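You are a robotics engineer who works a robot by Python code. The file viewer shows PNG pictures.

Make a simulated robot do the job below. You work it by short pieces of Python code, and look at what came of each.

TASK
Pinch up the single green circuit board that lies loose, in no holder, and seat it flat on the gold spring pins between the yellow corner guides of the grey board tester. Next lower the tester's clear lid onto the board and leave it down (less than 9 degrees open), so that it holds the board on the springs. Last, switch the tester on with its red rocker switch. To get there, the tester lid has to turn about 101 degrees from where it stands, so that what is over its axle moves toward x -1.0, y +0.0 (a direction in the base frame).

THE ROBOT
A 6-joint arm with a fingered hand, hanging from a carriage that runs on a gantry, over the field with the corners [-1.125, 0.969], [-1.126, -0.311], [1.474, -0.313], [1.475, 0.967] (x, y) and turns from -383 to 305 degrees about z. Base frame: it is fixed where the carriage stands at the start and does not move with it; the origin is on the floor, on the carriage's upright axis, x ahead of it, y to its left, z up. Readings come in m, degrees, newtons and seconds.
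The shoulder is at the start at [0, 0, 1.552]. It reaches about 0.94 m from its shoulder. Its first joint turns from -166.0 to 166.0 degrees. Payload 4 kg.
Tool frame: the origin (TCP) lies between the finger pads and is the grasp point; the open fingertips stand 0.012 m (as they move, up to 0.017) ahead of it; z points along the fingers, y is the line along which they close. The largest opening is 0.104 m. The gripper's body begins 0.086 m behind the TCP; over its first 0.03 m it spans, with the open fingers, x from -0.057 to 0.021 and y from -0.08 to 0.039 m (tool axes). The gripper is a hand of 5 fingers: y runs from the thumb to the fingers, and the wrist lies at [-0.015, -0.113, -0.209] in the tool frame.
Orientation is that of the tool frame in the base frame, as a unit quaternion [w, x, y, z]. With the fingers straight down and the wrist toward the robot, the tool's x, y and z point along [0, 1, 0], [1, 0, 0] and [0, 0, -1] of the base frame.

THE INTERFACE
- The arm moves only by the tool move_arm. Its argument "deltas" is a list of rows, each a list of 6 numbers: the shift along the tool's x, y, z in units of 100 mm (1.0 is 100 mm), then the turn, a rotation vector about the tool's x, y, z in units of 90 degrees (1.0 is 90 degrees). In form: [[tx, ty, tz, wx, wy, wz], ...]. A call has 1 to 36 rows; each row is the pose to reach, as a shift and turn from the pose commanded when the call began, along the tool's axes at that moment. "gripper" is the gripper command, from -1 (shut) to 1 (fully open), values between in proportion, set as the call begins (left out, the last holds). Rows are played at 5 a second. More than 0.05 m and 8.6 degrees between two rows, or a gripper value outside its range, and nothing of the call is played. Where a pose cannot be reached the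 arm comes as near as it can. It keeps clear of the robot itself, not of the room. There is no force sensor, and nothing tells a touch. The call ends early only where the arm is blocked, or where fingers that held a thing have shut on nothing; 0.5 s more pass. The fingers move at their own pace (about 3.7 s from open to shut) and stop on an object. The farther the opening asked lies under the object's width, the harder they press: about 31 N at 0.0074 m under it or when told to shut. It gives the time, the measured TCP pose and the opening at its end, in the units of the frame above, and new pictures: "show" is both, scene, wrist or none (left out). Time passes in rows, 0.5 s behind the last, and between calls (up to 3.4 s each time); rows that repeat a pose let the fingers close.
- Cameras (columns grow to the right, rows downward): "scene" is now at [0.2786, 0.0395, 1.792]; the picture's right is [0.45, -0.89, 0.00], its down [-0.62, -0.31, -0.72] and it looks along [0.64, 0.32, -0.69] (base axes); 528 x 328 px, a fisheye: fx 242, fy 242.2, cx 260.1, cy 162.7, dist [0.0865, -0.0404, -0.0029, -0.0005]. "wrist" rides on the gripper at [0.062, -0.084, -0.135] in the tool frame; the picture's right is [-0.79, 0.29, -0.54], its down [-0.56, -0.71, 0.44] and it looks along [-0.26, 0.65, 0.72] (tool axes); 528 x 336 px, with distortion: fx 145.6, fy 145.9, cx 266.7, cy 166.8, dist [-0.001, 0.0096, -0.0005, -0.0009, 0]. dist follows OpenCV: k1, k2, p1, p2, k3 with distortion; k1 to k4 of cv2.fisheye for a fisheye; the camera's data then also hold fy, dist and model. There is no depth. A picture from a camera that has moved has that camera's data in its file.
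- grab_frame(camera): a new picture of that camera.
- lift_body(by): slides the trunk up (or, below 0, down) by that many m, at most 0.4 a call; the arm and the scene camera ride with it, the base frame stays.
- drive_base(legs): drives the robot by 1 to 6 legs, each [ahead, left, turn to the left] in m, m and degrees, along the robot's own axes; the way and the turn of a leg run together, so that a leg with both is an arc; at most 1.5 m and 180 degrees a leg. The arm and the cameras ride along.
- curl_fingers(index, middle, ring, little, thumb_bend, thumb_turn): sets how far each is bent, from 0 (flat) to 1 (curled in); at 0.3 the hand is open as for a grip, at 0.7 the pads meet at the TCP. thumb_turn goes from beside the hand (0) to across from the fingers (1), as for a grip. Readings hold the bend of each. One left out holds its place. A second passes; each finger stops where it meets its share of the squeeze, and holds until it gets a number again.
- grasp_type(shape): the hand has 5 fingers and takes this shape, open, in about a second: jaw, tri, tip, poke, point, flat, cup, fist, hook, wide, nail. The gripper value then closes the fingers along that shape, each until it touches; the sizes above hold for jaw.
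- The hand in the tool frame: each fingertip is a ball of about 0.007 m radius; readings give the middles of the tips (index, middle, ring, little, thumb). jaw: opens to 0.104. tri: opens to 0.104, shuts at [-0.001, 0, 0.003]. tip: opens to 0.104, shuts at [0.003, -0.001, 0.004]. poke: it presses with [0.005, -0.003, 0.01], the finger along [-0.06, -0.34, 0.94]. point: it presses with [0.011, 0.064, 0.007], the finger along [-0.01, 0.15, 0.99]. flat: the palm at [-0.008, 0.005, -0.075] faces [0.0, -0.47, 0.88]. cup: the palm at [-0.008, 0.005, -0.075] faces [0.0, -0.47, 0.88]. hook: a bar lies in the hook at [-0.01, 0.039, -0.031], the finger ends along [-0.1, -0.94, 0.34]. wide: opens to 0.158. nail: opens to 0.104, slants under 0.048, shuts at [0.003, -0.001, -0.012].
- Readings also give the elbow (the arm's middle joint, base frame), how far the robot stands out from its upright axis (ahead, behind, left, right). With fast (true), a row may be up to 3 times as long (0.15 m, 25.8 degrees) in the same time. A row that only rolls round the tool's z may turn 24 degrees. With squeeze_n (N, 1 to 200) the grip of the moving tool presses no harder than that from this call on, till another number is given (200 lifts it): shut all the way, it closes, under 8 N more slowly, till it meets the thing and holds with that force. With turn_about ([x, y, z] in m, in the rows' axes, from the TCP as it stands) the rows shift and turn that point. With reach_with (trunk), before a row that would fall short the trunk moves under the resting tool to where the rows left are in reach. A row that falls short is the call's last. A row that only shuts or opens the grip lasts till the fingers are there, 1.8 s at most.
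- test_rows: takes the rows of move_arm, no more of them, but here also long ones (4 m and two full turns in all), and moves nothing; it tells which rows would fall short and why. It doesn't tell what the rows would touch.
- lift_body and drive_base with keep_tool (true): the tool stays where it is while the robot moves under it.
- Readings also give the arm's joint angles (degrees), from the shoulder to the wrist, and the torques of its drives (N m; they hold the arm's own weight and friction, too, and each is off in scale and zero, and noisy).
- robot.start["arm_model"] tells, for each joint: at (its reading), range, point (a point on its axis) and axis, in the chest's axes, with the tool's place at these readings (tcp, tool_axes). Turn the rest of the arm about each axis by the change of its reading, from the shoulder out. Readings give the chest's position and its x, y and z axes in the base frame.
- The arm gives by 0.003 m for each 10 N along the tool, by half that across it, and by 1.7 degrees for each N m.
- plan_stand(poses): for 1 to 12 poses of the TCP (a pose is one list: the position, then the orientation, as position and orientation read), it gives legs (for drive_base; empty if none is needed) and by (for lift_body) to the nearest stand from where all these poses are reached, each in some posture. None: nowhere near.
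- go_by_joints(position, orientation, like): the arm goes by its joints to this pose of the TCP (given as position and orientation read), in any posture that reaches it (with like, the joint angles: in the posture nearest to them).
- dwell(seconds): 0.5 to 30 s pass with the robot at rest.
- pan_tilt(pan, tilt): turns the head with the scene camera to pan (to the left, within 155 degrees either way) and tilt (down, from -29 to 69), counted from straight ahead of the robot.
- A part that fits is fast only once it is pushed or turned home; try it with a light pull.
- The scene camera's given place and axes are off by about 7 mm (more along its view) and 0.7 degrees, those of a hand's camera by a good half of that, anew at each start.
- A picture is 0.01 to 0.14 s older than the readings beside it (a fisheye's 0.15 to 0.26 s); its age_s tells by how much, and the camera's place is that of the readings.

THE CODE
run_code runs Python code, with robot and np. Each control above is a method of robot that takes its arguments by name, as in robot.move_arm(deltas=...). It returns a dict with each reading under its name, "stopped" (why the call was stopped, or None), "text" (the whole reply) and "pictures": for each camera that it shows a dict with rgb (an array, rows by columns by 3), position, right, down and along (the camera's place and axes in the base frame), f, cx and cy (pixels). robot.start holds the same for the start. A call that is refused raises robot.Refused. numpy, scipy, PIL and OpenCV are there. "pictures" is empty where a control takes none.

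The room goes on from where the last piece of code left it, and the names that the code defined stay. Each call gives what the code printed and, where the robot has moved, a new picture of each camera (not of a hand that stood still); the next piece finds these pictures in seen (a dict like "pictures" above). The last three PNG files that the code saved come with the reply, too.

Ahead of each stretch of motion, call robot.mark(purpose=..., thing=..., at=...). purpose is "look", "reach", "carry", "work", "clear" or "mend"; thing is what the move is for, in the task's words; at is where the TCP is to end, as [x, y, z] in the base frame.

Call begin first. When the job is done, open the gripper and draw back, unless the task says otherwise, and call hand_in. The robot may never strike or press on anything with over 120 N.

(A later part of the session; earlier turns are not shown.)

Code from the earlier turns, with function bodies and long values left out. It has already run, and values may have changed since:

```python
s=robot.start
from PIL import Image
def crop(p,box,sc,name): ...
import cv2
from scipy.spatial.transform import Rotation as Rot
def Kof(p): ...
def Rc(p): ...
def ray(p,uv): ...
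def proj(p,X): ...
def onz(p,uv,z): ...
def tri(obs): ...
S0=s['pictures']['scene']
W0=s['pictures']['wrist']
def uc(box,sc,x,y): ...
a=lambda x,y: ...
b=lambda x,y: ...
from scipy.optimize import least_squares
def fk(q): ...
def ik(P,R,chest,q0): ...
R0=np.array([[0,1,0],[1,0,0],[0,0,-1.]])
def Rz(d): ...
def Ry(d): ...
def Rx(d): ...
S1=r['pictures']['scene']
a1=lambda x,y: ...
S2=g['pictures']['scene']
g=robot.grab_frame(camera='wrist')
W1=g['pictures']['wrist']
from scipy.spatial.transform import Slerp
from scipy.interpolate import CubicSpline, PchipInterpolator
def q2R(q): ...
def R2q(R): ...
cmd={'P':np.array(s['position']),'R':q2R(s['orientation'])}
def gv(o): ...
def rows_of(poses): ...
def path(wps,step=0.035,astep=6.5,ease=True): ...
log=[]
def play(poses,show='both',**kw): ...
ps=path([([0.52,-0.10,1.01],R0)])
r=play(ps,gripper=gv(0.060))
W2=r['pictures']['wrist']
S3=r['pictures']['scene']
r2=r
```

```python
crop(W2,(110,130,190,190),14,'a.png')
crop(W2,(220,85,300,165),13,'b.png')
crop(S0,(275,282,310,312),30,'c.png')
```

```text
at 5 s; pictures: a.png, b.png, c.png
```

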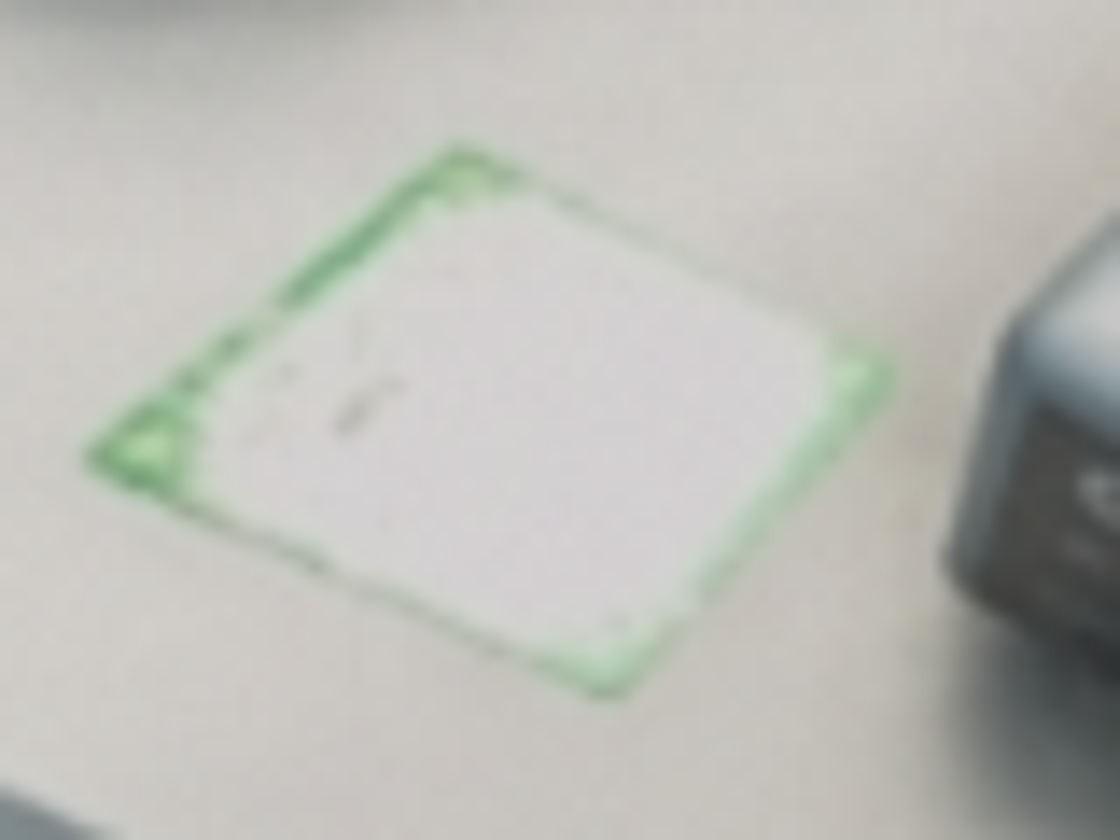

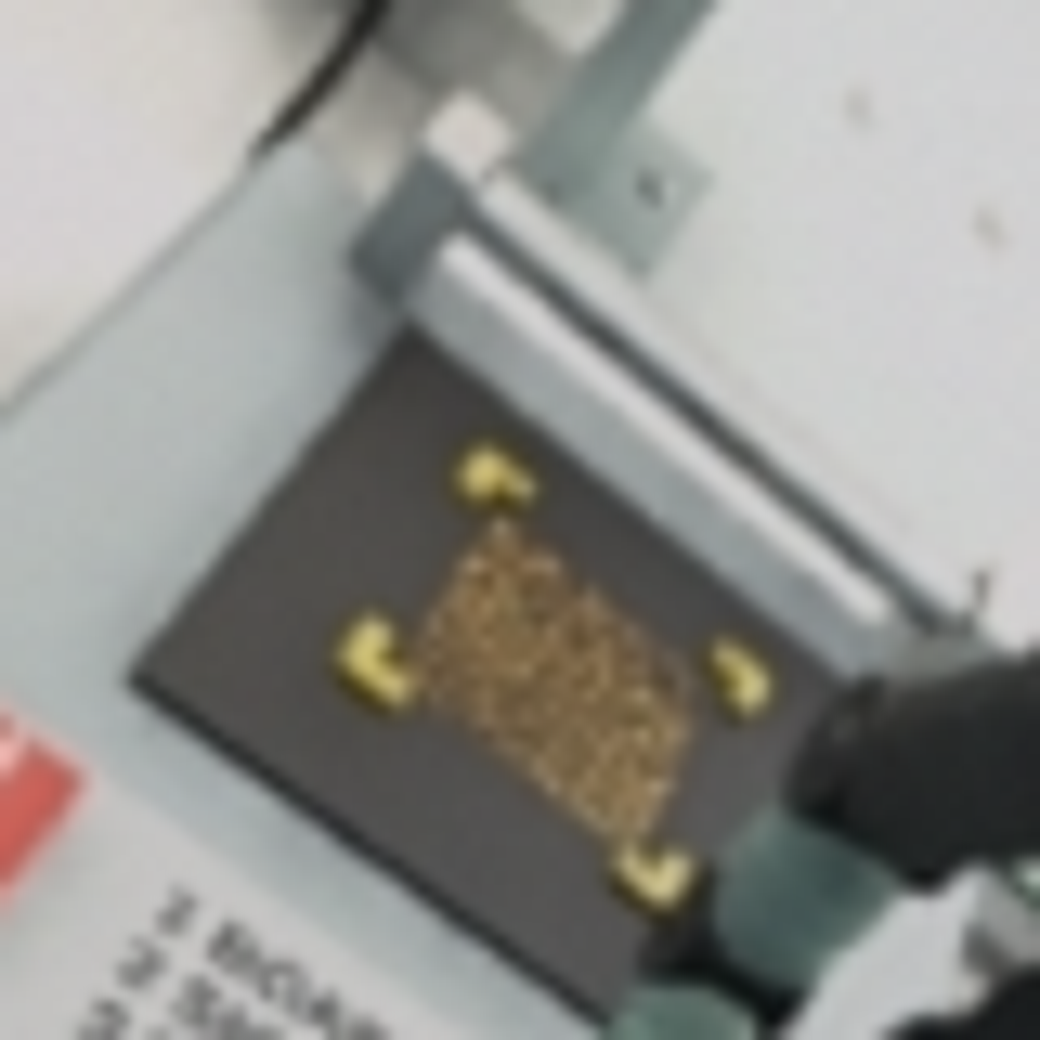

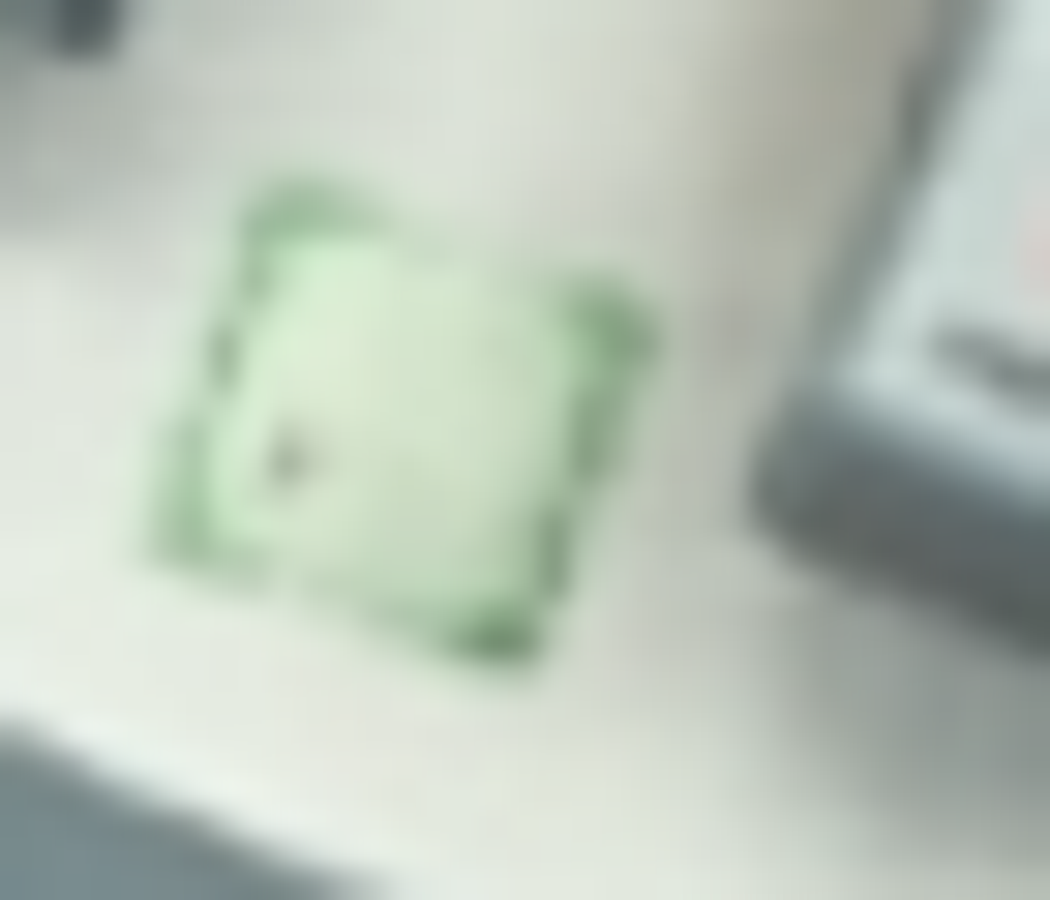

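```python
wa=lambda x,y:uc((110,130),14,x,y); wb=lambda x,y:uc((220,85),13,x,y); w2=lambda x,y:uc((100,0),4,x,y); sc=lambda x,y:uc((275,282),30,x,y)
OBS={
'bFL':[(W2,wa(462,135)),(S0,sc(265,165))],
'bFR':[(W2,wa(908,365)),(S0,sc(665,295)),(W0,uc((90,0),14,760,160))],
'bNR':[(W2,wa(615,708)),(S0,sc(535,685)),(W0,uc((90,0),14,475,195))],
'bNL':[(W2,wa(75,462)),(S0,sc(135,555))],
'gFL':[(W2,wb(490,474)),(S0,a(612,387)),(S1,a1(543,487)),(W0,b(556,19))],
'gFR':[(W2,wb(745,680)),(S0,a(690,417)),(S1,a1(678,482)),(W0,b(626,90))],
'gNR':[(W2,wb(657,882)),(S0,a(667,490)),(S1,a1(691,601)),(W0,b(590,95))],
'gNL':[(W2,wb(372,662)),(S0,a(587,460)),(S1,a1(555,612)),(W0,b(510,17))],
'btn':[(W2,w2(691,746)),(S0,a(679,603)),(S1,a1(788,758)),(W0,b(582,157))],
'rock':[(W2,w2(468,588)),(S0,a(504,533)),(S1,a1(487,772))],
'pNL':[(W2,wb(128,678)),(S0,a(535,482)),(S1,a1(492,682))],
'pFL':[(W2,wb(410,318)),(S0,a(586,345)),(S1,a1(476,438))],
'hpFR':[(W2,w2(346,225)),(S0,a(371,262))],
'hpNR':[(W2,w2(101,300)),(S0,a(294,421))],
'hingeL':[(W2,wb(468,135)),(S0,a(588,305))],
'postL':[(W2,w2(791,209)),(S0,a(671,197)),(S1,a1(489,165))],
'postR':[(W2,w2(915,343)),(S0,a(805,252)),(S1,a1(726,160))],
}
for k,o in OBS.items(): print(k,*tri(o))
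for z in (0.888,0.892,0.896):
    C=onz(W2,[OBS[k][0][1] for k in('bFL','bFR','bNR','bNL')],z)
    print(z,C.mean(0),np.linalg.norm(C-np.roll(C,1,0),axis=1),[round(np.degrees(np.arctan2(*(C[i]-C[i-1])[1::-1])),1) for i in range(4)])
print(onz(W2,[w2(313,682)],0.892),onz(W2,[w2(330,612),w2(568,385)],0.952))
```

```text
bFL [0.5677 0.0883 0.877 ] [array([ 0.5, -0.2]), array([-0.2,  0.1])]
bFR [0.566  0.0345 0.8937] [array([-0.2, -2.1]), array([0.2, 0.7]), array([0.2, 0.9])]
bNR [0.515  0.0294 0.8939] [array([-0.3, -2.1]), array([0.3, 0.6]), array([-0.1,  0.6])]
bNL [0.514  0.0817 0.8811] [array([ 0.6, -0.4]), array([-0.1,  0.2])]
gFL [ 0.6905 -0.0457  0.9634] [array([ 0.1, -1.4]), array([0.9, 0.3]), array([-0.8,  0.4]), array([0.2, 1. ])]
gFR [ 0.689  -0.0967  0.964 ] [array([-0.2, -1.6]), array([0.9, 0.6]), array([-0.7,  0.4]), array([0.3, 0.8])]
gNR [ 0.6388 -0.0966  0.9643] [array([ 0.1, -2.1]), array([0.8, 0.6]), array([-0.6,  0.5]), array([0.2, 1. ])]
gNL [ 0.6388 -0.0461  0.9641] [array([ 0.1, -1.6]), array([0.9, 0.6]), array([-0.8,  0.3]), array([0.2, 1. ])]
btn [ 0.5766 -0.1249  0.9619] [array([ 0.1, -1.7]), array([1. , 0.8]), array([-0.8,  0.3]), array([-0.2,  0.4])]
rock [ 0.5838 -0.0167  0.9514] [array([-0.1,  0.2]), array([1. , 0.2]), array([-1. ,  0.1])]
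pNL [ 0.6218 -0.0222  0.9465] [array([-0.2,  0.1]), array([0.6, 0.3]), array([-0.7, -0.1])]
pFL [ 0.7175 -0.0224  0.9551] [array([-0.1, -0. ]), array([ 1. , -0.2]), array([-0.7,  0.5])]
hpFR [0.712  0.1242 0.9589] [array([-0.4, -0.1]), array([ 0.2, -0.1])]
hpNR [0.5933 0.1254 0.9584] [array([ 0.7, -0. ]), array([-0.2,  0.1])]
hingeL [ 0.7286 -0.0125  0.9806] [array([-0.9, -0.5]), array([0.5, 0.1])]
postL [ 0.759  -0.0322  1.0777] [array([-0.8, -0.5]), array([0.8, 0.2]), array([-0.4,  0.1])]
postR [ 0.7553 -0.1142  1.0776] [array([-0.1, -0. ]), array([0.6, 0.1]), array([-0.5,  0.2])]
0.888 [0.5382 0.056  0.888 ] [0.0506 0.0501 0.0515 0.0503] [np.float64(5.4), np.float64(-85.3), np.float64(-174.5), np.float64(93.7)]
0.892 [0.5366 0.0545 0.892 ] [0.0499 0.0494 0.0507 0.0495] [np.float64(5.4), np.float64(-85.3), np.float64(-174.5), np.float64(93.7)]
0.896 [0.5351 0.0531 0.896 ] [0.0491 0.0486 0.0499 0.0487] [np.float64(5.4), np.float64(-85.3), np.float64(-174.5), np.float64(93.7)]
[0.5449 0.0128 0.892 ] [[0.5432 0.0121 0.952 ]
 [0.7386 0.0104 0.952 ]]
at 5 s; pictures: none, as the robot has not moved
```

```python
from PIL import ImageDraw
def over(p,box,sc,name,pts=(),lines=(),circ=(),gain=1.0):
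    arr=np.clip(p['rgb'].astype(float)*gain,0,255).astype(np.uint8)
    im=Image.fromarray(arr).crop(box);im=im.resize((int(im.width*sc),int(im.height*sc)),Image.BICUBIC);d=ImageDraw.Draw(im)
    T=lambda uv:((uv[0]+.5-box[0])*sc,(uv[1]+.5-box[1])*sc)
    for X in pts:
        x,y=T(proj(p,X));d.ellipse([x-3,y-3,x+3,y+3],outline='red')
    for Ln in lines:
        d.line([T(u) for u in proj(p,Ln)],fill='magenta')
    for X,rad in circ:
        v=X-p['position'];v/=np.linalg.norm(v);e1=np.cross(v,[0.1,0.2,1]);e1/=np.linalg.norm(e1);e2=np.cross(v,e1)
        d.line([T(u) for u in proj(p,[X+rad*(np.cos(t)*e1+np.sin(t)*e2) for t in np.linspace(0,2*np.pi,40)])],fill='red')
    im.save(name)
def tips(r): return np.array(r['position'])+np.array(r['fingertips'])@q2R(r['orientation']).T
T=tips(r2)
over(W2,(235,125,345,265),8,'a.png',circ=[(T[0],.007),(T[4],.007)],gain=1.3)
over(W2,(235,205,295,265),16,'b.png',circ=[(T[0],.007),(T[4],.007)],gain=1.3)
r1=dict(position=s['position'],orientation=s['orientation'],fingertips=[[0.0116, 0.0579, 0.0031], [-0.0101, -0.0045, -0.0422], [-0.0262, -0.0074, -0.0503], [-0.0416, -0.0114, -0.0564], [0.0009, -0.0593, 0.0018]])
T=tips(r1)
over(W1,(225,125,345,270),8,'c.png',circ=[(T[0],.007),(T[4],.007)],gain=1.3)
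```

```text
at 5 s; pictures: a.png, b.png, c.png
```

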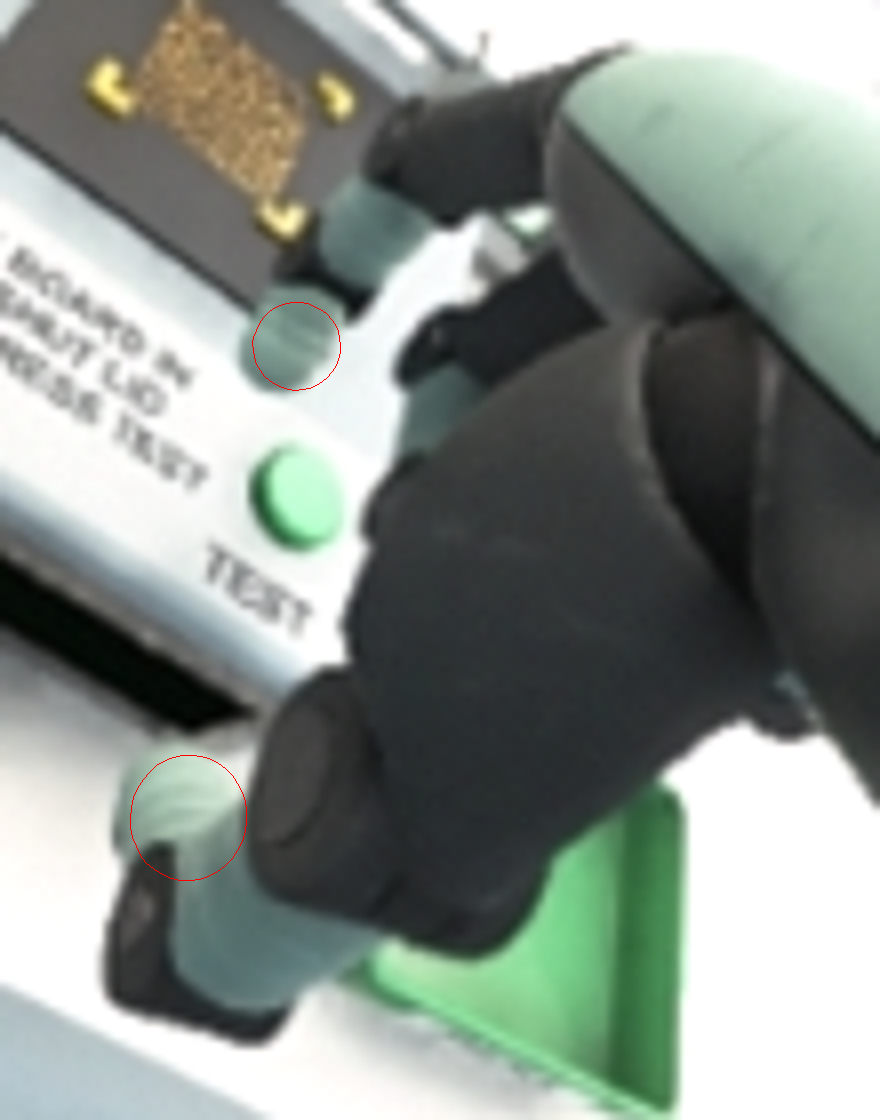

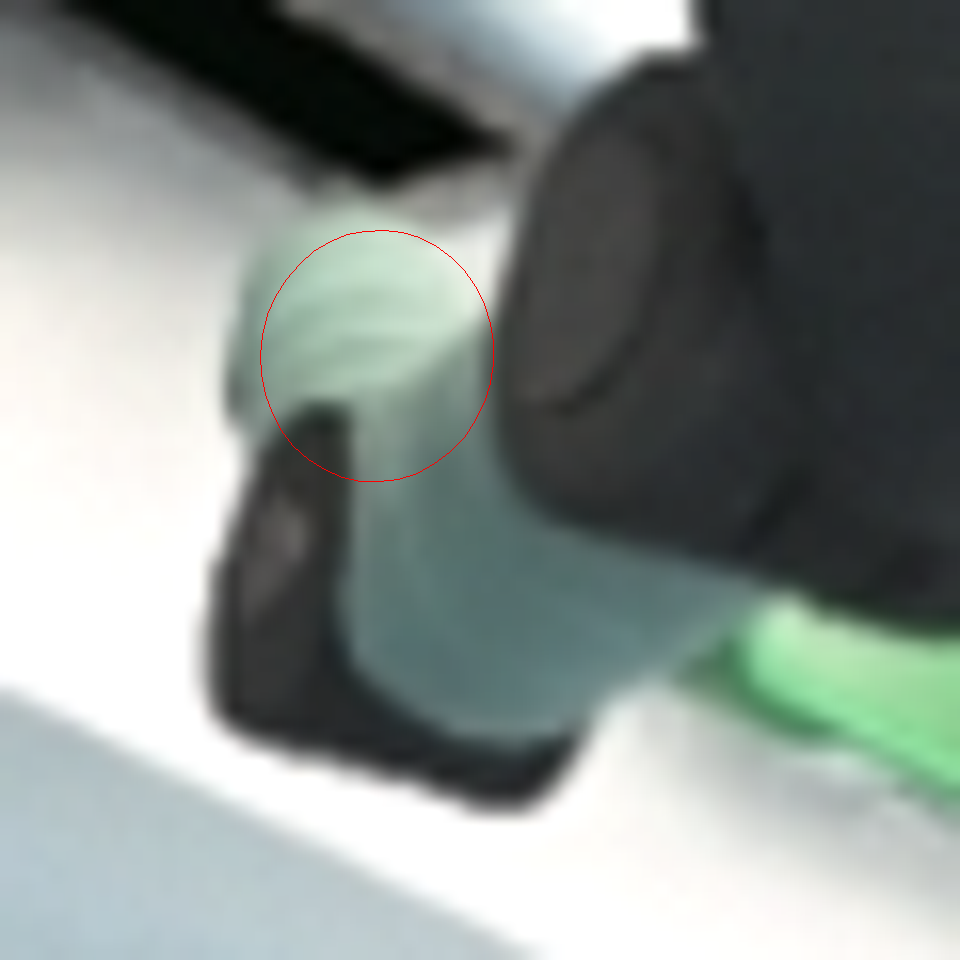

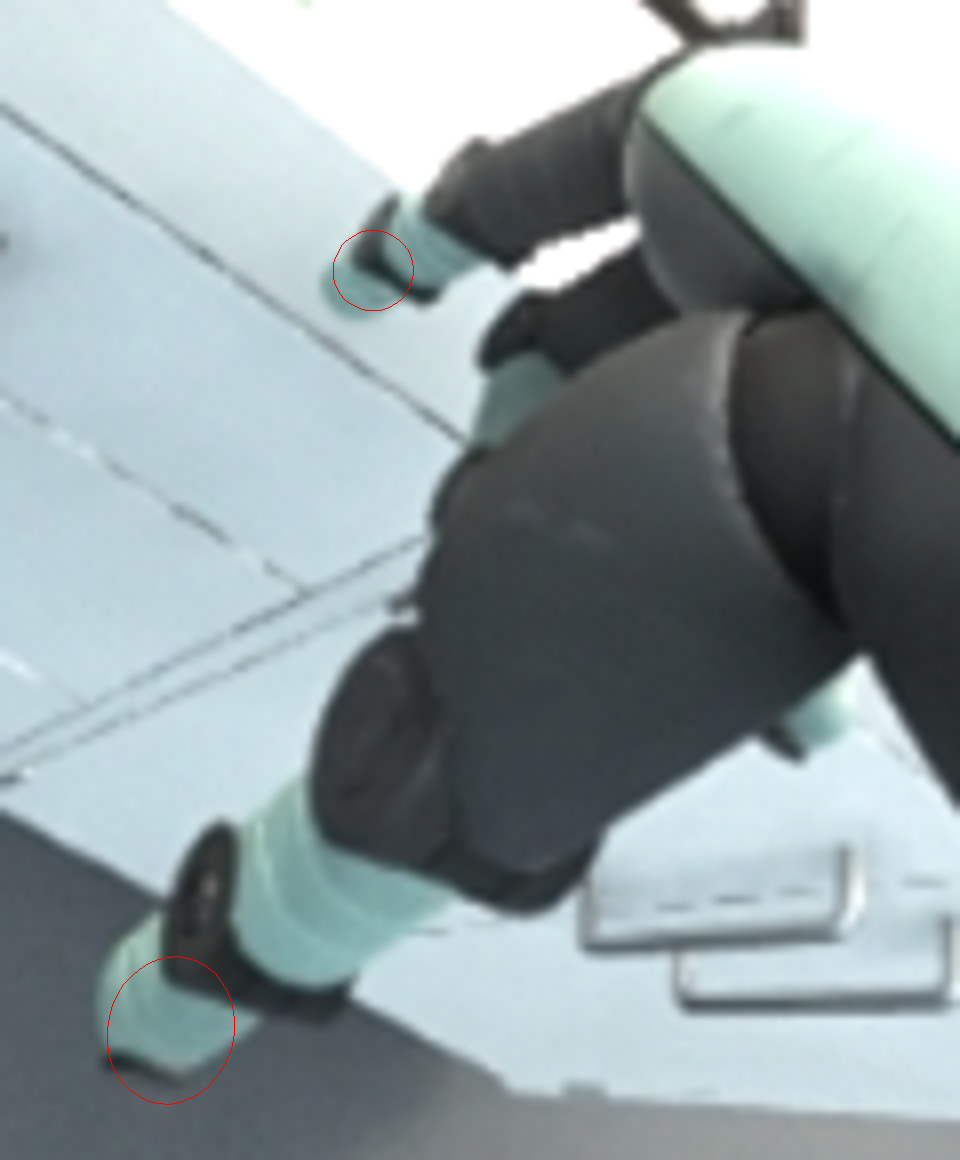

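```python
def toolplane(p,r,uv,x):
    R=q2R(r['orientation']);o=R.T@(p['position']-np.array(r['position']));d=R.T@ray(p,uv)
    return o+d*(x-o[0])/d[0]
ca=lambda x,y:uc((235,125),8,x,y)+[1,0.5]; cc=lambda x,y:uc((225,125),8,x,y)+[1,0.5]
print('idx W1',[toolplane(W1,r1,cc(*u),0.0105) for u in((470,205),(400,250),(360,275))])
print('idx W2',[toolplane(W2,r2,ca(*u),0.009) for u in((600,120),(410,165),(325,280),(290,340))])
print('mid W2',[toolplane(W2,r2,ca(*u),-0.0105) for u in((600,290),(445,355),(405,510))])
print('lit W2',[toolplane(W2,r2,ca(*u),-0.042) for u in((780,705),)])
print('lit W1',[toolplane(W1,r1,cc(*u),-0.042) for u in((780,725),(815,710))])
print('thumb W2',[toolplane(W2,r2,ca(*u),0.0) for u in((180,800),(220,950),(400,850))])
print('thumb W1',[toolplane(W1,r1,cc(*u),0.0) for u in((170,1000),(260,940),(460,810))])
crop(S3,(255,160,335,240),12,'a.png')
crop(S1,(335,215,435,328),9,'b.png')
```

```text
idx W1 [array([ 0.0105,  0.0516, -0.0268]), array([ 0.0105,  0.0561, -0.0066]), array([0.0105, 0.0594, 0.0069])]
idx W2 [array([ 0.009 ,  0.0318, -0.0708]), array([ 0.009 ,  0.0613, -0.0272]), array([ 0.009 ,  0.0456, -0.0108]), array([ 0.009 ,  0.0351, -0.0058])]
mid W2 [array([-0.0105,  0.0313, -0.0526]), array([-0.0105,  0.0385, -0.02  ]), array([-0.0105,  0.0087, -0.0196])]
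lit W2 [array([-0.042 , -0.0127, -0.0554])]
lit W1 [array([-0.042 , -0.0111, -0.0434]), array([-0.042 , -0.0103, -0.0484])]
thumb W2 [array([ 0.    , -0.0355, -0.0026]), array([ 0.    , -0.0541, -0.0228]), array([ 0.    , -0.0471, -0.0489])]
thumb W1 [array([ 0.    , -0.0564,  0.0043]), array([ 0.    , -0.0509, -0.0127]), array([ 0.    , -0.0412, -0.0437])]
at 5 s; pictures: a.png, b.png
```

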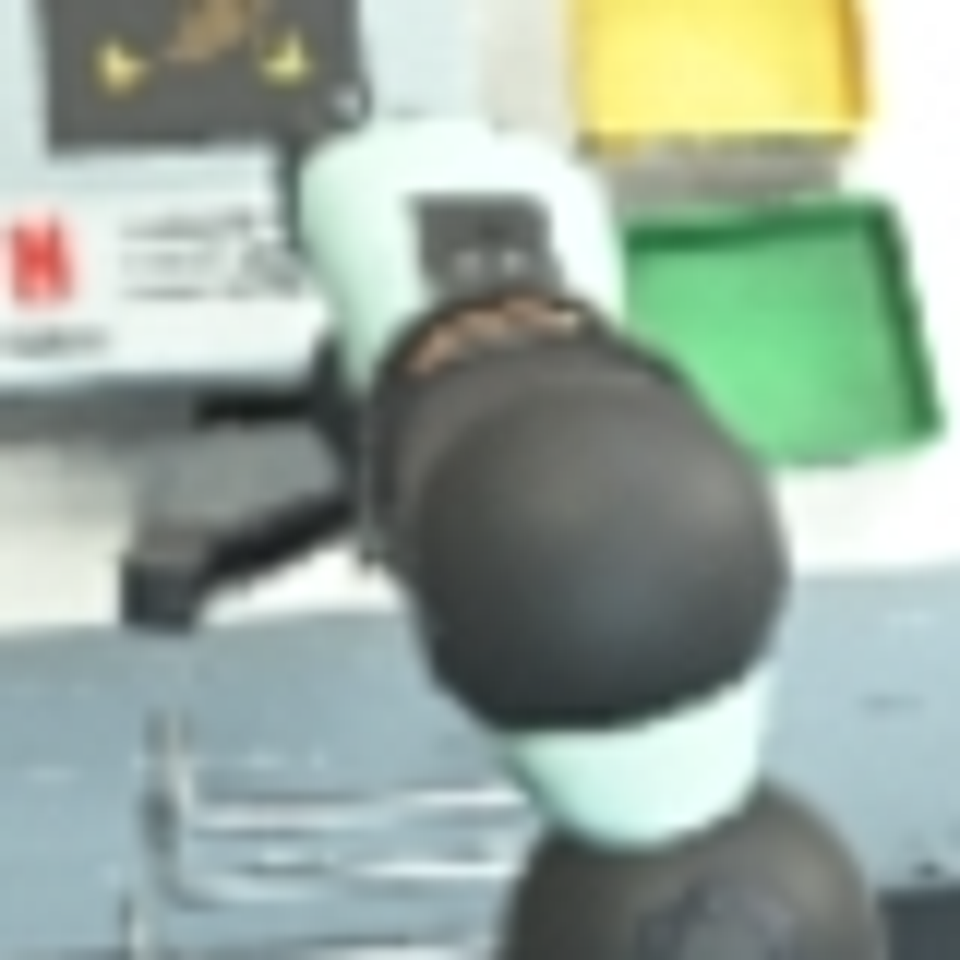

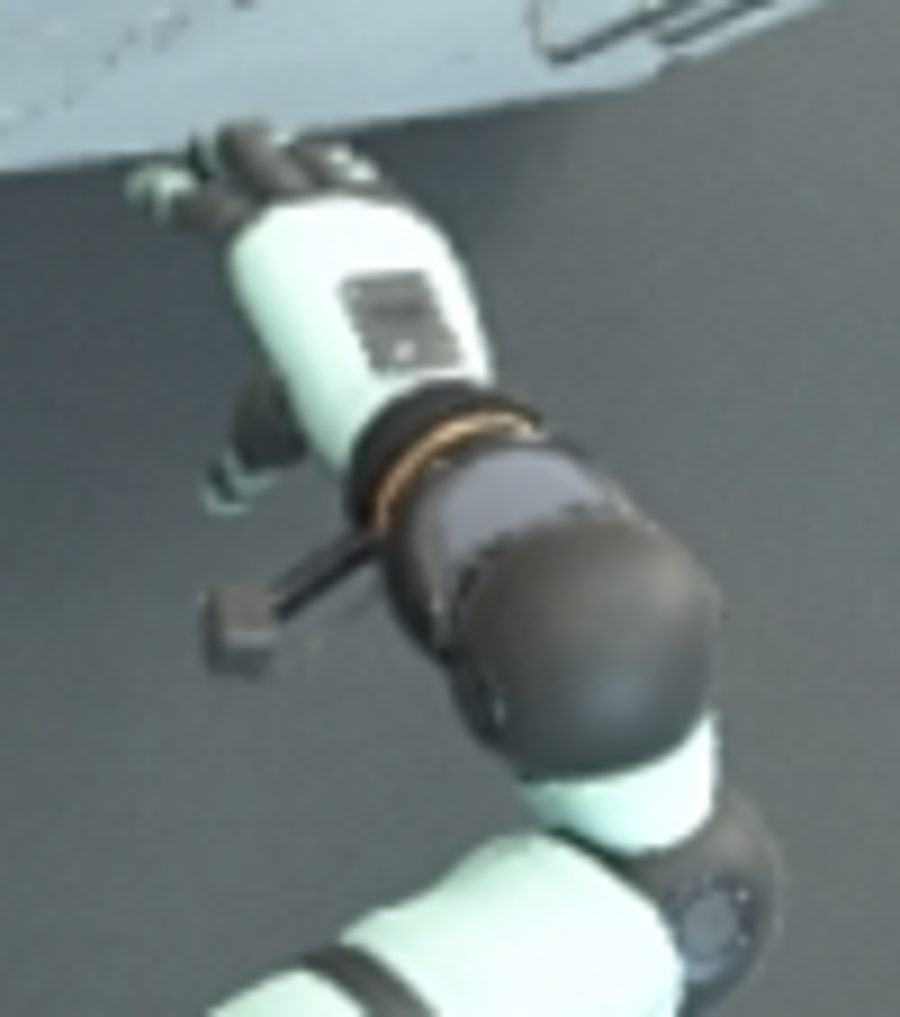

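```python
def Rgrasp(yawb,tilt,pitch=0): return Rz(yawb)@Ry(-pitch)@Rx(-tilt)@Rz(-6.5)@R0
Gt=np.array([0.0044,-0.001,-0.005])
Rg=Rgrasp(5,18)
G=np.array([0.536,0.064,0.955])
Ph=G-Rg@Gt
ps=path([([0.525,0.02,1.0],Rgrasp(5.5,13)),(Ph,Rg)],step=0.03)
print(robot.test_rows(deltas=rows_of(ps))['text'])
r=play(ps)
W3=r['pictures']['wrist'];S4=r['pictures']['scene'];r3=r
crop(W3,(180,30,420,260),4.5,'a.png')
crop(S4,(190,150,290,250),10,'b.png')
```

```text
every row is in reach
fingertips at the last pose, as now bent (base frame): [[0.574, 0.066, 0.954], [0.532, 0.062, 0.999], [0.529, 0.05, 1.012], [0.525, 0.037, 1.023], [0.5, 0.06, 0.955]]
stopped None t 7.2 pos [0.5381, 0.0578, 0.9508] err mm [ 1.1 -0.5 -0.8] rot err [-0.32  0.21  0.15]
  opening 0.0599
  bend [0.51, 0.93, 0.95, 0.96, 0.38, 1.0]
  fingertips [[0.0085, 0.0358, -0.0044], [-0.0107, -0.0036, -0.0469], [-0.0264, -0.0075, -0.0546], [-0.0417, -0.0095, -0.0615], [0.0005, -0.0377, -0.005]]
  joint angles [-22.0, 14.2, 0.0, 74.0, 43.6, -46.4, -25.8]
  joint torques [-0.02, 14.92, -0.06, 9.74, 0.03, 0.9, -0.09]
  chest position [-0.0006, -0.0003, 1.5523]
at 7 s; pictures: scene, wrist, a.png, b.png
```

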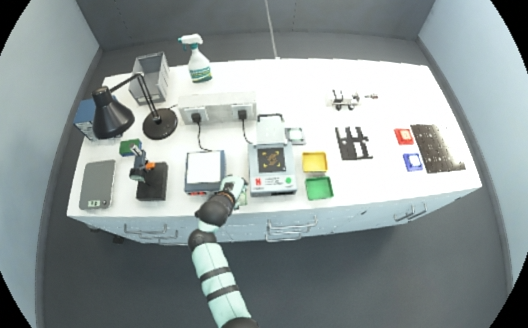

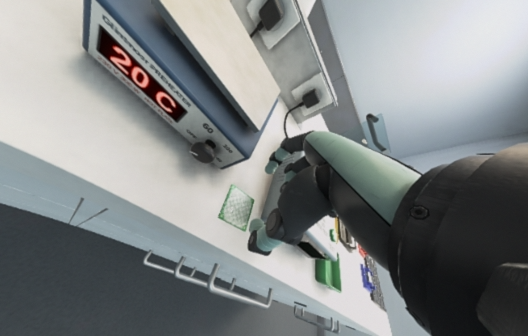

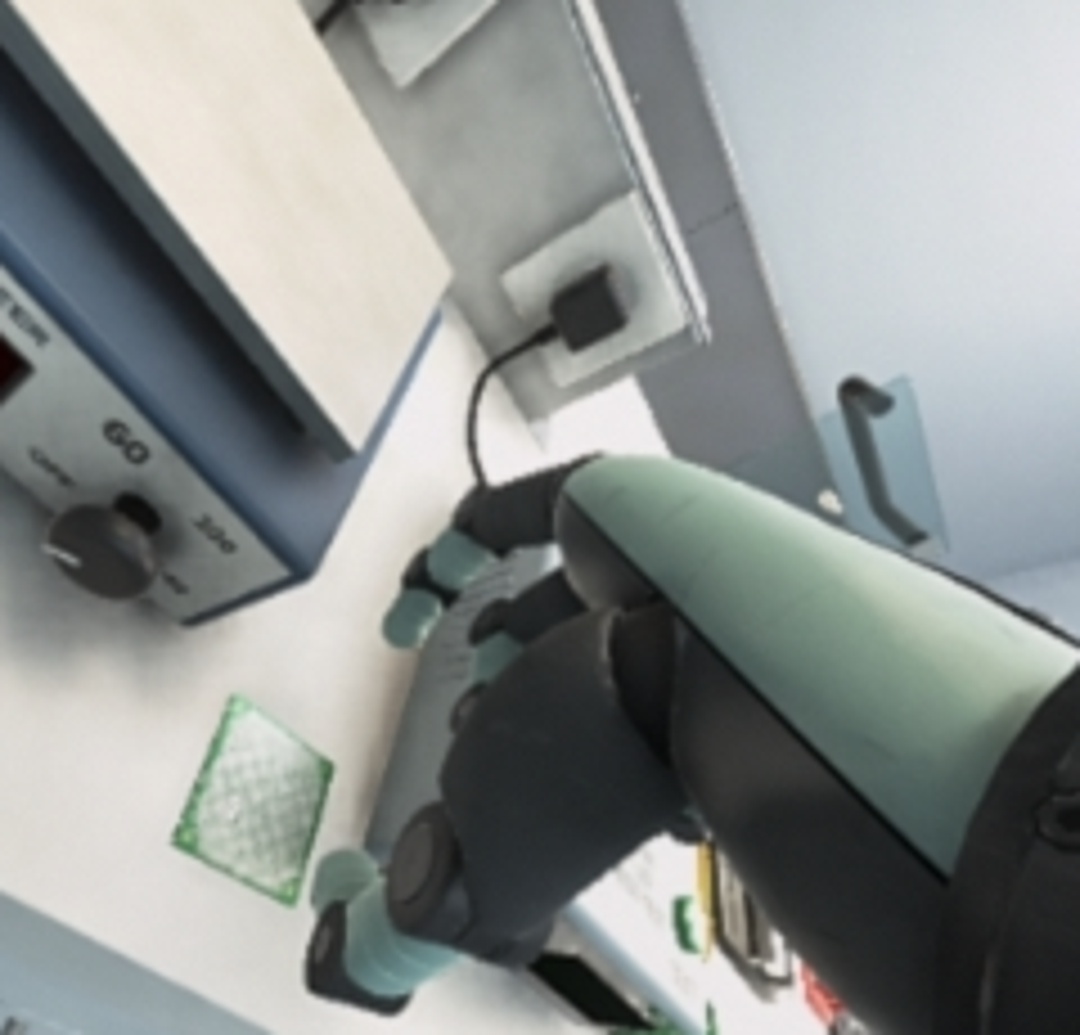

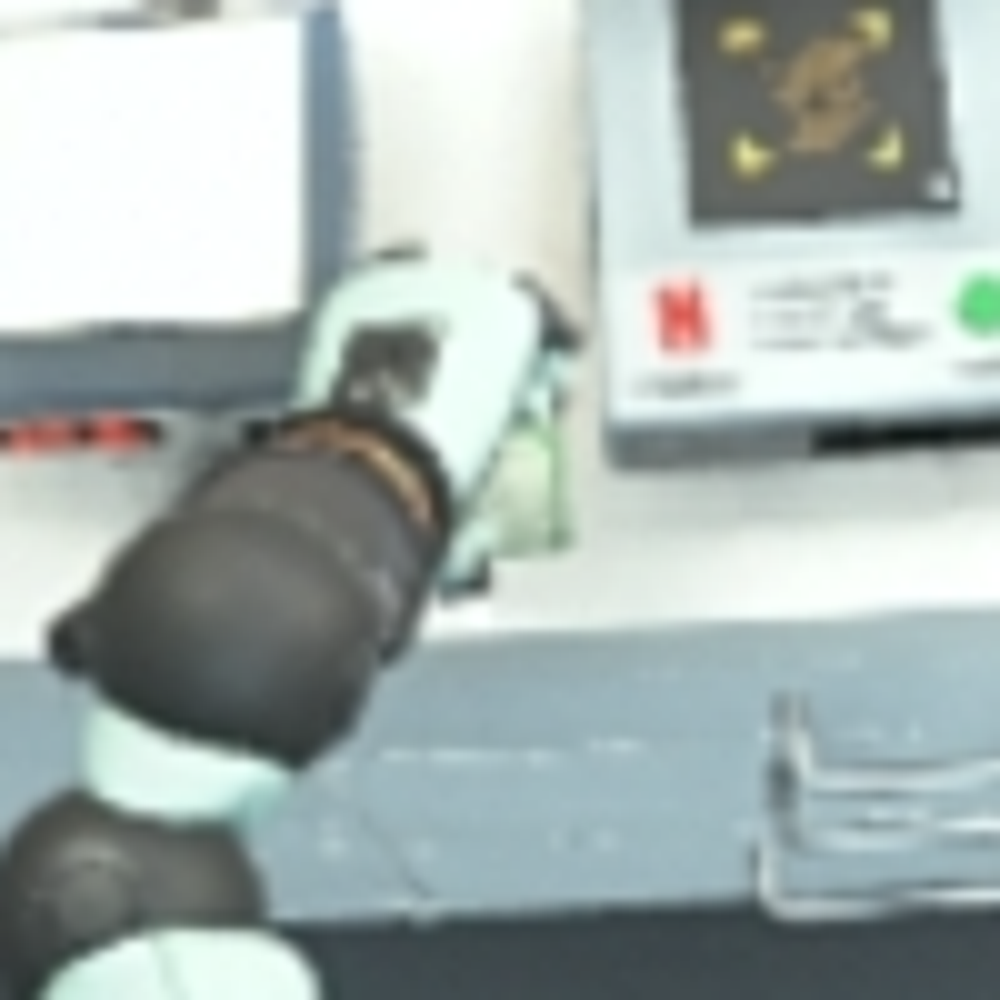

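```python
crop(W3,(205,175,270,240),16,'a.png')
crop(S4,(232,170,262,202),32,'b.png')
crop(W3,(345,100,405,165),16,'c.png')
print(S4['rgb'][181:187,243:254].mean(2).round())
```

```text
[[214. 131. 126. 169. 199. 200. 192. 216. 238. 243. 244.]
 [213. 126. 101. 129. 164. 184. 192. 212. 235. 243. 244.]
 [205. 106.  78.  91. 125. 165. 195. 212. 233. 243. 244.]
 [192.  99.  91.  91. 120. 168. 204. 212. 233. 244. 243.]
 [185. 146. 170. 157. 165. 195. 209. 210. 232. 243. 245.]
 [173. 173. 206. 209. 210. 213. 210. 207. 231. 243. 244.]]
at 7 s; pictures: a.png, b.png, c.png
```

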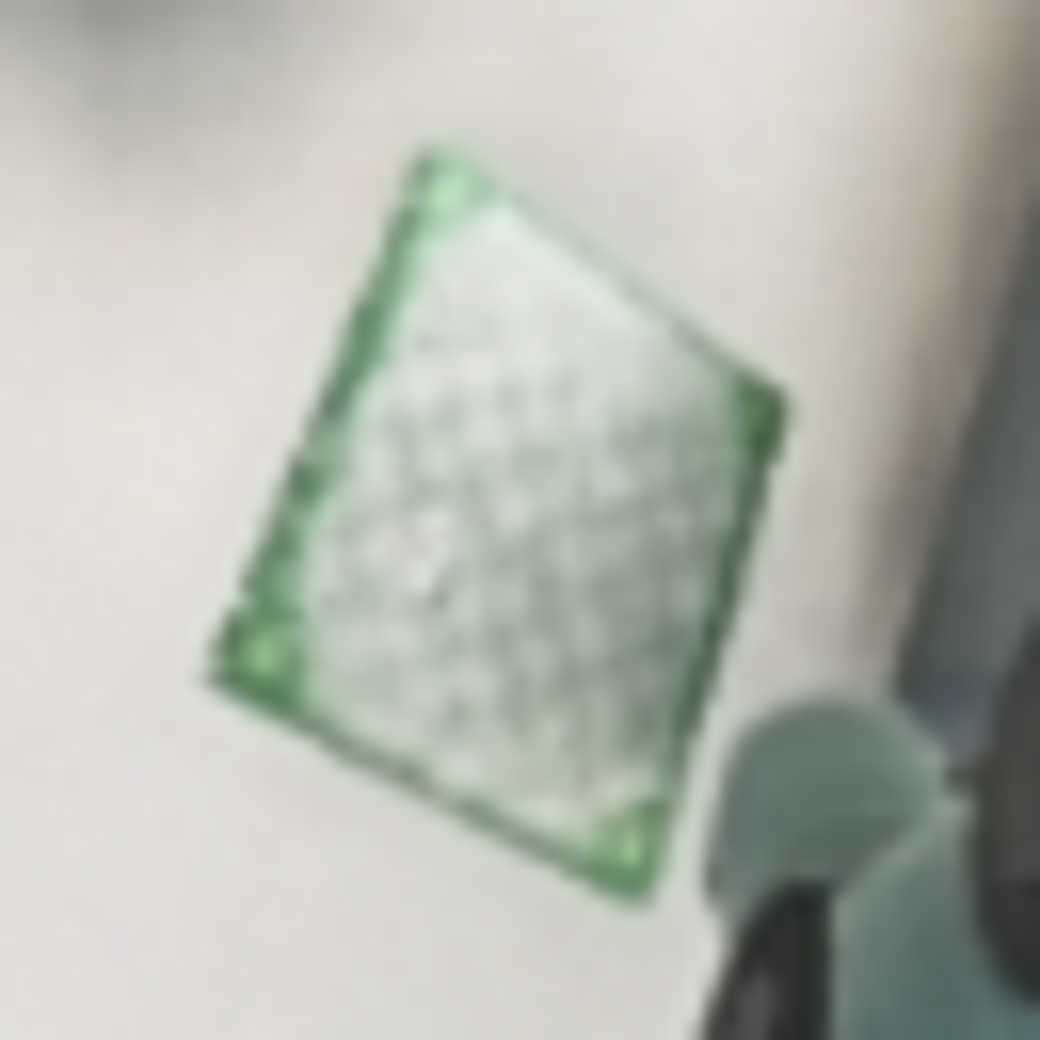

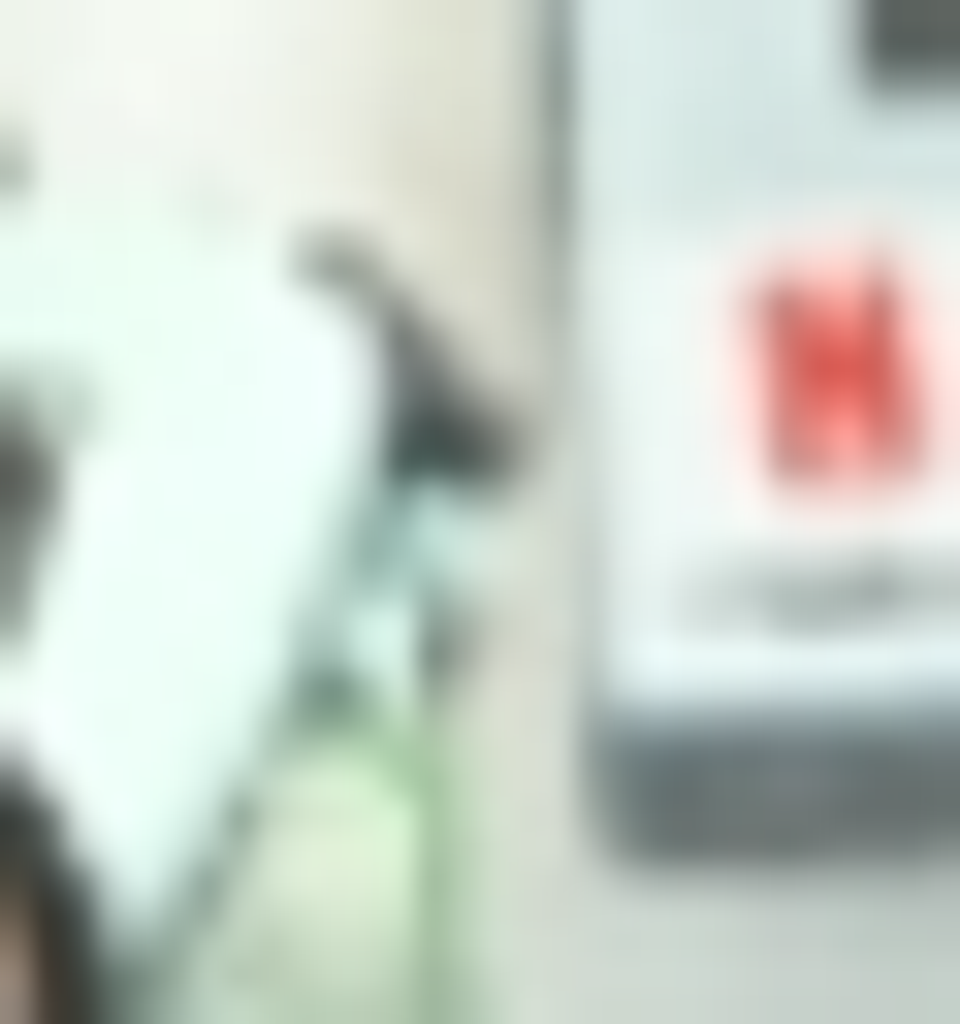

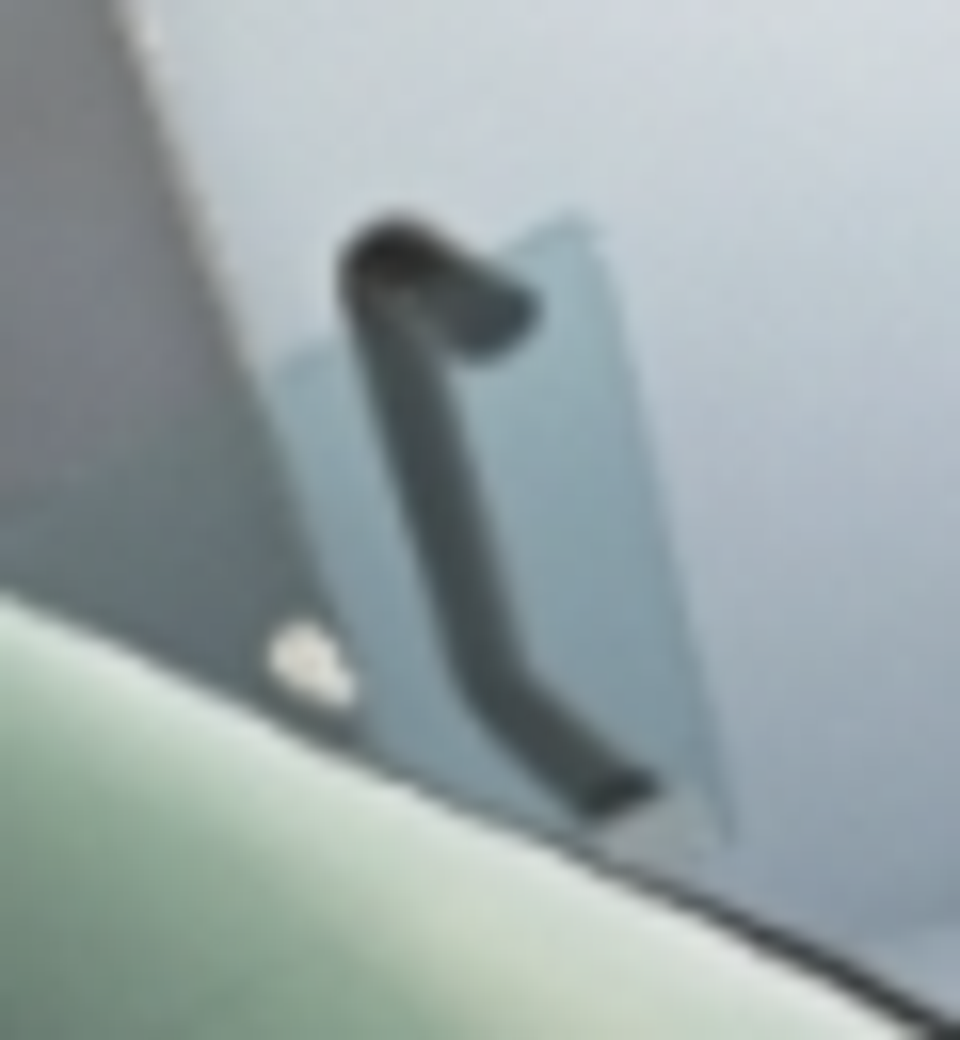

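```python
w3a=lambda x,y:uc((205,175),16,x,y); w3=lambda x,y:uc((180,30),4.5,x,y); w3c=lambda x,y:uc((345,100),16,x,y)
OBS['bFL'].append((W3,w3a(428,132)));OBS['bFR'].append((W3,w3a(797,397)));OBS['bNR'].append((W3,w3a(648,912)));OBS['bNL'].append((W3,w3a(200,680)))
OBS['hpFR'].append((W3,w3(452,272)));OBS['hpNR'].append((W3,w3(357,452)))
OBS['postL'].append((W3,w3c(497,320)));OBS['postR'].append((W3,w3c(622,800)))
OBS['lidTL']=[(W3,w3c(590,215)),(W2,w2(792,167))]
OBS['lidTR']=[(W3,w3c(740,850)),(W2,w2(946,343))]
OBS['sock1']=[(W3,w3(402,88)),(W2,w2(429,149))]
OBS['sock2a']=[(W3,w3(501,275)),(W2,w2(568,274))]
OBS['sock2b']=[(W3,w3(558,388)),(W2,w2(655,356))]
OBS['sock2c']=[(W3,w3(632,190)),(W2,w2(624,148))]
def adj(p,m,e=None):
    q=dict(p);R=Rc(p);q['position']=p['position']+R@m[:3];R=R@Rot.from_rotvec(m[3:]).as_matrix()
    if e is not None: q['position']=q['position']+e[:3];R=Rot.from_rotvec(e[3:]).as_matrix()@R
    q['right'],q['down'],q['along']=R.T;return q
TIPOBS=[(W2,tips(r2)[0],uc((235,125),8,287,343)),(W2,tips(r2)[4],uc((235,205),16,355,325))]
def BA(OBS,verbose=True):
    names=list(OBS);X0=np.array([tri(OBS[k])[0] for k in names])
    views=[]
    for k in names:
        for p,_ in OBS[k]:
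            if not any(p is v for v in views): views.append(p)
    nv=len(views)
    def cams(x): return {id(v):adj(v,x[6:12] if v['model']=='fisheye' else x[:6],x[12+6*i:18+6*i]) for i,v in enumerate(views)}
    def f(x):
        C=cams(x);X=x[12+6*nv:].reshape(-1,3);res=[]
        for k,Xk in zip(names,X):
            for p,uv in OBS[k]: res+=list((proj(C[id(p)],Xk)-uv)/0.35)
        for p,Xk,uv in TIPOBS: res+=list((proj(adj(p,x[:6]),Xk)-uv)/0.8)
        res+=list(x[:3]/0.0025)+list(x[3:6]/np.radians(.3))+list(x[6:9]/0.005)+list(x[9:12]/np.radians(.5))
        E=x[12:12+6*nv].reshape(-1,6);res+=list((E[:,:3]/0.0005).ravel())+list((E[:,3:]/np.radians(.12)).ravel())
        return np.array(res)
    sol=least_squares(f,np.r_[np.zeros(12+6*nv),X0.ravel()],loss='soft_l1',f_scale=1.5,x_scale=0.003,max_nfev=40)
    x=sol.x;C=cams(x);X=x[12+6*nv:].reshape(-1,3);sd=np.sqrt(np.diag(np.linalg.inv(sol.jac.T@sol.jac)))[12+6*nv:].reshape(-1,3)
    if verbose:
        print('wrist',x[:3]*1000,np.degrees(x[3:6]),'scene',x[6:9]*1000,np.degrees(x[9:12]))
        for k,Xk,sk in zip(names,X,sd): print(k,Xk,np.round(sk*1000,1),[round(float(np.linalg.norm(proj(C[id(p)],Xk)-uv)),1) for p,uv in OBS[k]])
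    return x[:6],x[6:12],dict(zip(names,X)),C
mW,mS,PT,CAM=BA(OBS)
C=np.array([PT[k] for k in('bFL','bFR','bNR','bNL')])
print(C.mean(0),np.linalg.norm(C-np.roll(C,1,0),axis=1),[round(np.degrees(np.arctan2(*(C[i]-C[i-1])[1::-1])),1) for i in range(4)])
```

```text
wrist [ 0.8877 -0.1554 -3.5328] [-0.1799  0.2192 -0.141 ] scene [0.1913 0.7853 0.3508] [-0.3937  0.0809 -0.2007]
bFL [0.5556 0.0781 0.8983] [1.3 1.3 1.7] [0.2, 0.4, 0.2]
bFR [0.5595 0.0294 0.8989] [1.3 1.2 1.6] [0.2, 0.4, 0.1, 0.1]
bNR [0.5105 0.0251 0.8982] [1.3 1.2 1.6] [0.2, 0.3, 0.1, 0.4]
bNL [0.5069 0.0736 0.8982] [1.2 1.3 1.7] [0.1, 0.6, 0.0]
gFL [ 0.6833 -0.0483  0.9673] [1.7 1.3 1.9] [0.1, 0.1, 0.1, 0.1]
gFR [ 0.6816 -0.0989  0.9683] [1.7 1.4 1.9] [0.2, 0.2, 0.1, 0.2]
gNR [ 0.6317 -0.0988  0.9686] [1.6 1.3 1.8] [0.4, 0.3, 0.2, 0.1]
gNL [ 0.6322 -0.0487  0.9681] [1.5 1.3 1.8] [0.1, 0.1, 0.1, 0.1]
btn [ 0.5714 -0.1269  0.9655] [1.4 1.2 1.7] [0.1, 0.2, 0.3, 0.2]
rock [ 0.5714 -0.0193  0.9688] [2.3 1.2 3.3] [0.0, 0.2, 0.3]
pNL [ 0.6096 -0.0245  0.961 ] [2.4 1.3 3. ] [0.1, 0.3, 0.2]
pFL [ 0.7054 -0.0247  0.9651] [2.8 1.4 2.7] [0.1, 0.4, 0.4]
hpFR [0.6992 0.1157 0.9704] [1.8 1.4 1.8] [0.9, 0.2, 0.6]
hpNR [0.5826 0.1159 0.9702] [1.3 1.3 1.6] [0.2, 0.3, 0.3]
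hingeL [ 0.7172 -0.0164  0.9892] [2.6 1.4 2.4] [0.0, 0.0]
postL [ 0.7491 -0.0344  1.0823] [1.7 1.5 1.8] [0.2, 0.1, 0.4, 0.2]
postR [ 0.7475 -0.1141  1.082 ] [1.9 1.6 1.9] [0.3, 0.7, 0.3, 0.3]
lidTL [ 0.749  -0.0256  1.0925] [2.  1.5 1.8] [0.0, 0.0]
lidTR [ 0.742  -0.1224  1.0918] [2.3 1.7 1.9] [0.0, 0.0]
sock1 [0.8731 0.172  0.9355] [3.7 1.8 2.3] [0.2, 0.2]
sock2a [0.8769 0.0655 0.9334] [3.8 1.7 2.4] [0.0, 0.0]
sock2b [ 0.8726 -0.0139  0.9325] [3.9 1.8 2.5] [0.2, 0.2]
sock2c [0.8765 0.0658 1.0146] [3.4 1.7 2.1] [0.2, 0.2]
[0.5331 0.0516 0.8984] [0.0488 0.0489 0.0492 0.0487] [np.float64(5.2), np.float64(-85.4), np.float64(-175.0), np.float64(94.2)]
at 7 s; pictures: none, as the robot has not moved
```

```python
def rect(p,c,z,half,name=None,res=0.0001,grid=0.01,gain=1.0,lines=()):
    n=int(2*half/res);u=(np.arange(n)+.5)*res-half
    Y,X=np.meshgrid(c[1]-u,c[0]-u);P=np.stack([X,Y,np.full_like(X,z)],-1)[::8,::8]
    Y2,X2=np.meshgrid(c[1]-((np.arange(n//8)+.5)*(2*half/(n//8))-half),c[0]-((np.arange(n//8)+.5)*(2*half/(n//8))-half))
    P=np.stack([X2,Y2,np.full_like(X2,z)],-1)
    uv=proj(p,P.reshape(-1,3)).reshape(n//8,n//8,2).astype(np.float32);uv=cv2.resize(uv,(n,n))
    im=cv2.remap(p['rgb'],uv[...,0],uv[...,1],cv2.INTER_CUBIC)
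    im=Image.fromarray(np.clip(im*gain,0,255).astype(np.uint8));d=ImageDraw.Draw(im)
    if grid:
        for g in np.arange(-int(half/grid),int(half/grid)+1)*grid:
            for h in np.arange(-int(half/grid),int(half/grid)+1)*grid:
                x=(g+half)/res;y=(h+half)/res;d.line([x-4,y,x+4,y],fill='cyan');d.line([x,y-4,x,y+4],fill='cyan')
    for Ln in lines: d.line([((c[1]-q[1]+half)/res,(c[0]-q[0]+half)/res) for q in Ln],fill='magenta')
    if name: im.save(name)
    return im
NC=np.mean([PT[k] for k in('gFL','gFR','gNR','gNL')],0);print(NC)
rect(CAM[id(W2)],NC,NC[2],0.05,'a.png')
rect(CAM[id(W3)],C.mean(0),C.mean(0)[2],0.05,'b.png')
S4c=adj(S4,mS)
lf=onz(S4c,uc((232,170),32,510,450),1.005);print('little',lf,'tester',onz(S4c,[uc((232,170),32,565,450),uc((232,170),32,540,100),uc((232,170),32,585,740)],0.952))
print(onz(CAM[id(W2)],[w2(313,682)],0.898),onz(CAM[id(W2)],[w2(330,612),w2(568,385)],0.957), onz(CAM[id(W3)],[w3a(890,690),w3a(1020,200)],0.898))
print(tips(r3))
```

```text
[ 0.6572 -0.0737  0.9681]
little [0.5517 0.016  1.005 ] tester [[0.5713 0.0113 0.952 ]
 [0.6141 0.012  0.952 ]
 [0.5371 0.0108 0.952 ]]
[0.5416 0.0106 0.898 ] [[0.5401 0.0104 0.957 ]
 [0.7329 0.0084 0.957 ]] [[0.5415 0.0048 0.898 ]
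 [0.5996 0.0072 0.898 ]]
[[0.574  0.0666 0.9534]
 [0.5331 0.0624 0.9986]
 [0.5286 0.05   1.0107]
 [0.526  0.0376 1.0219]
 [0.5003 0.0605 0.9542]]
at 7 s; pictures: a.png, b.png
```

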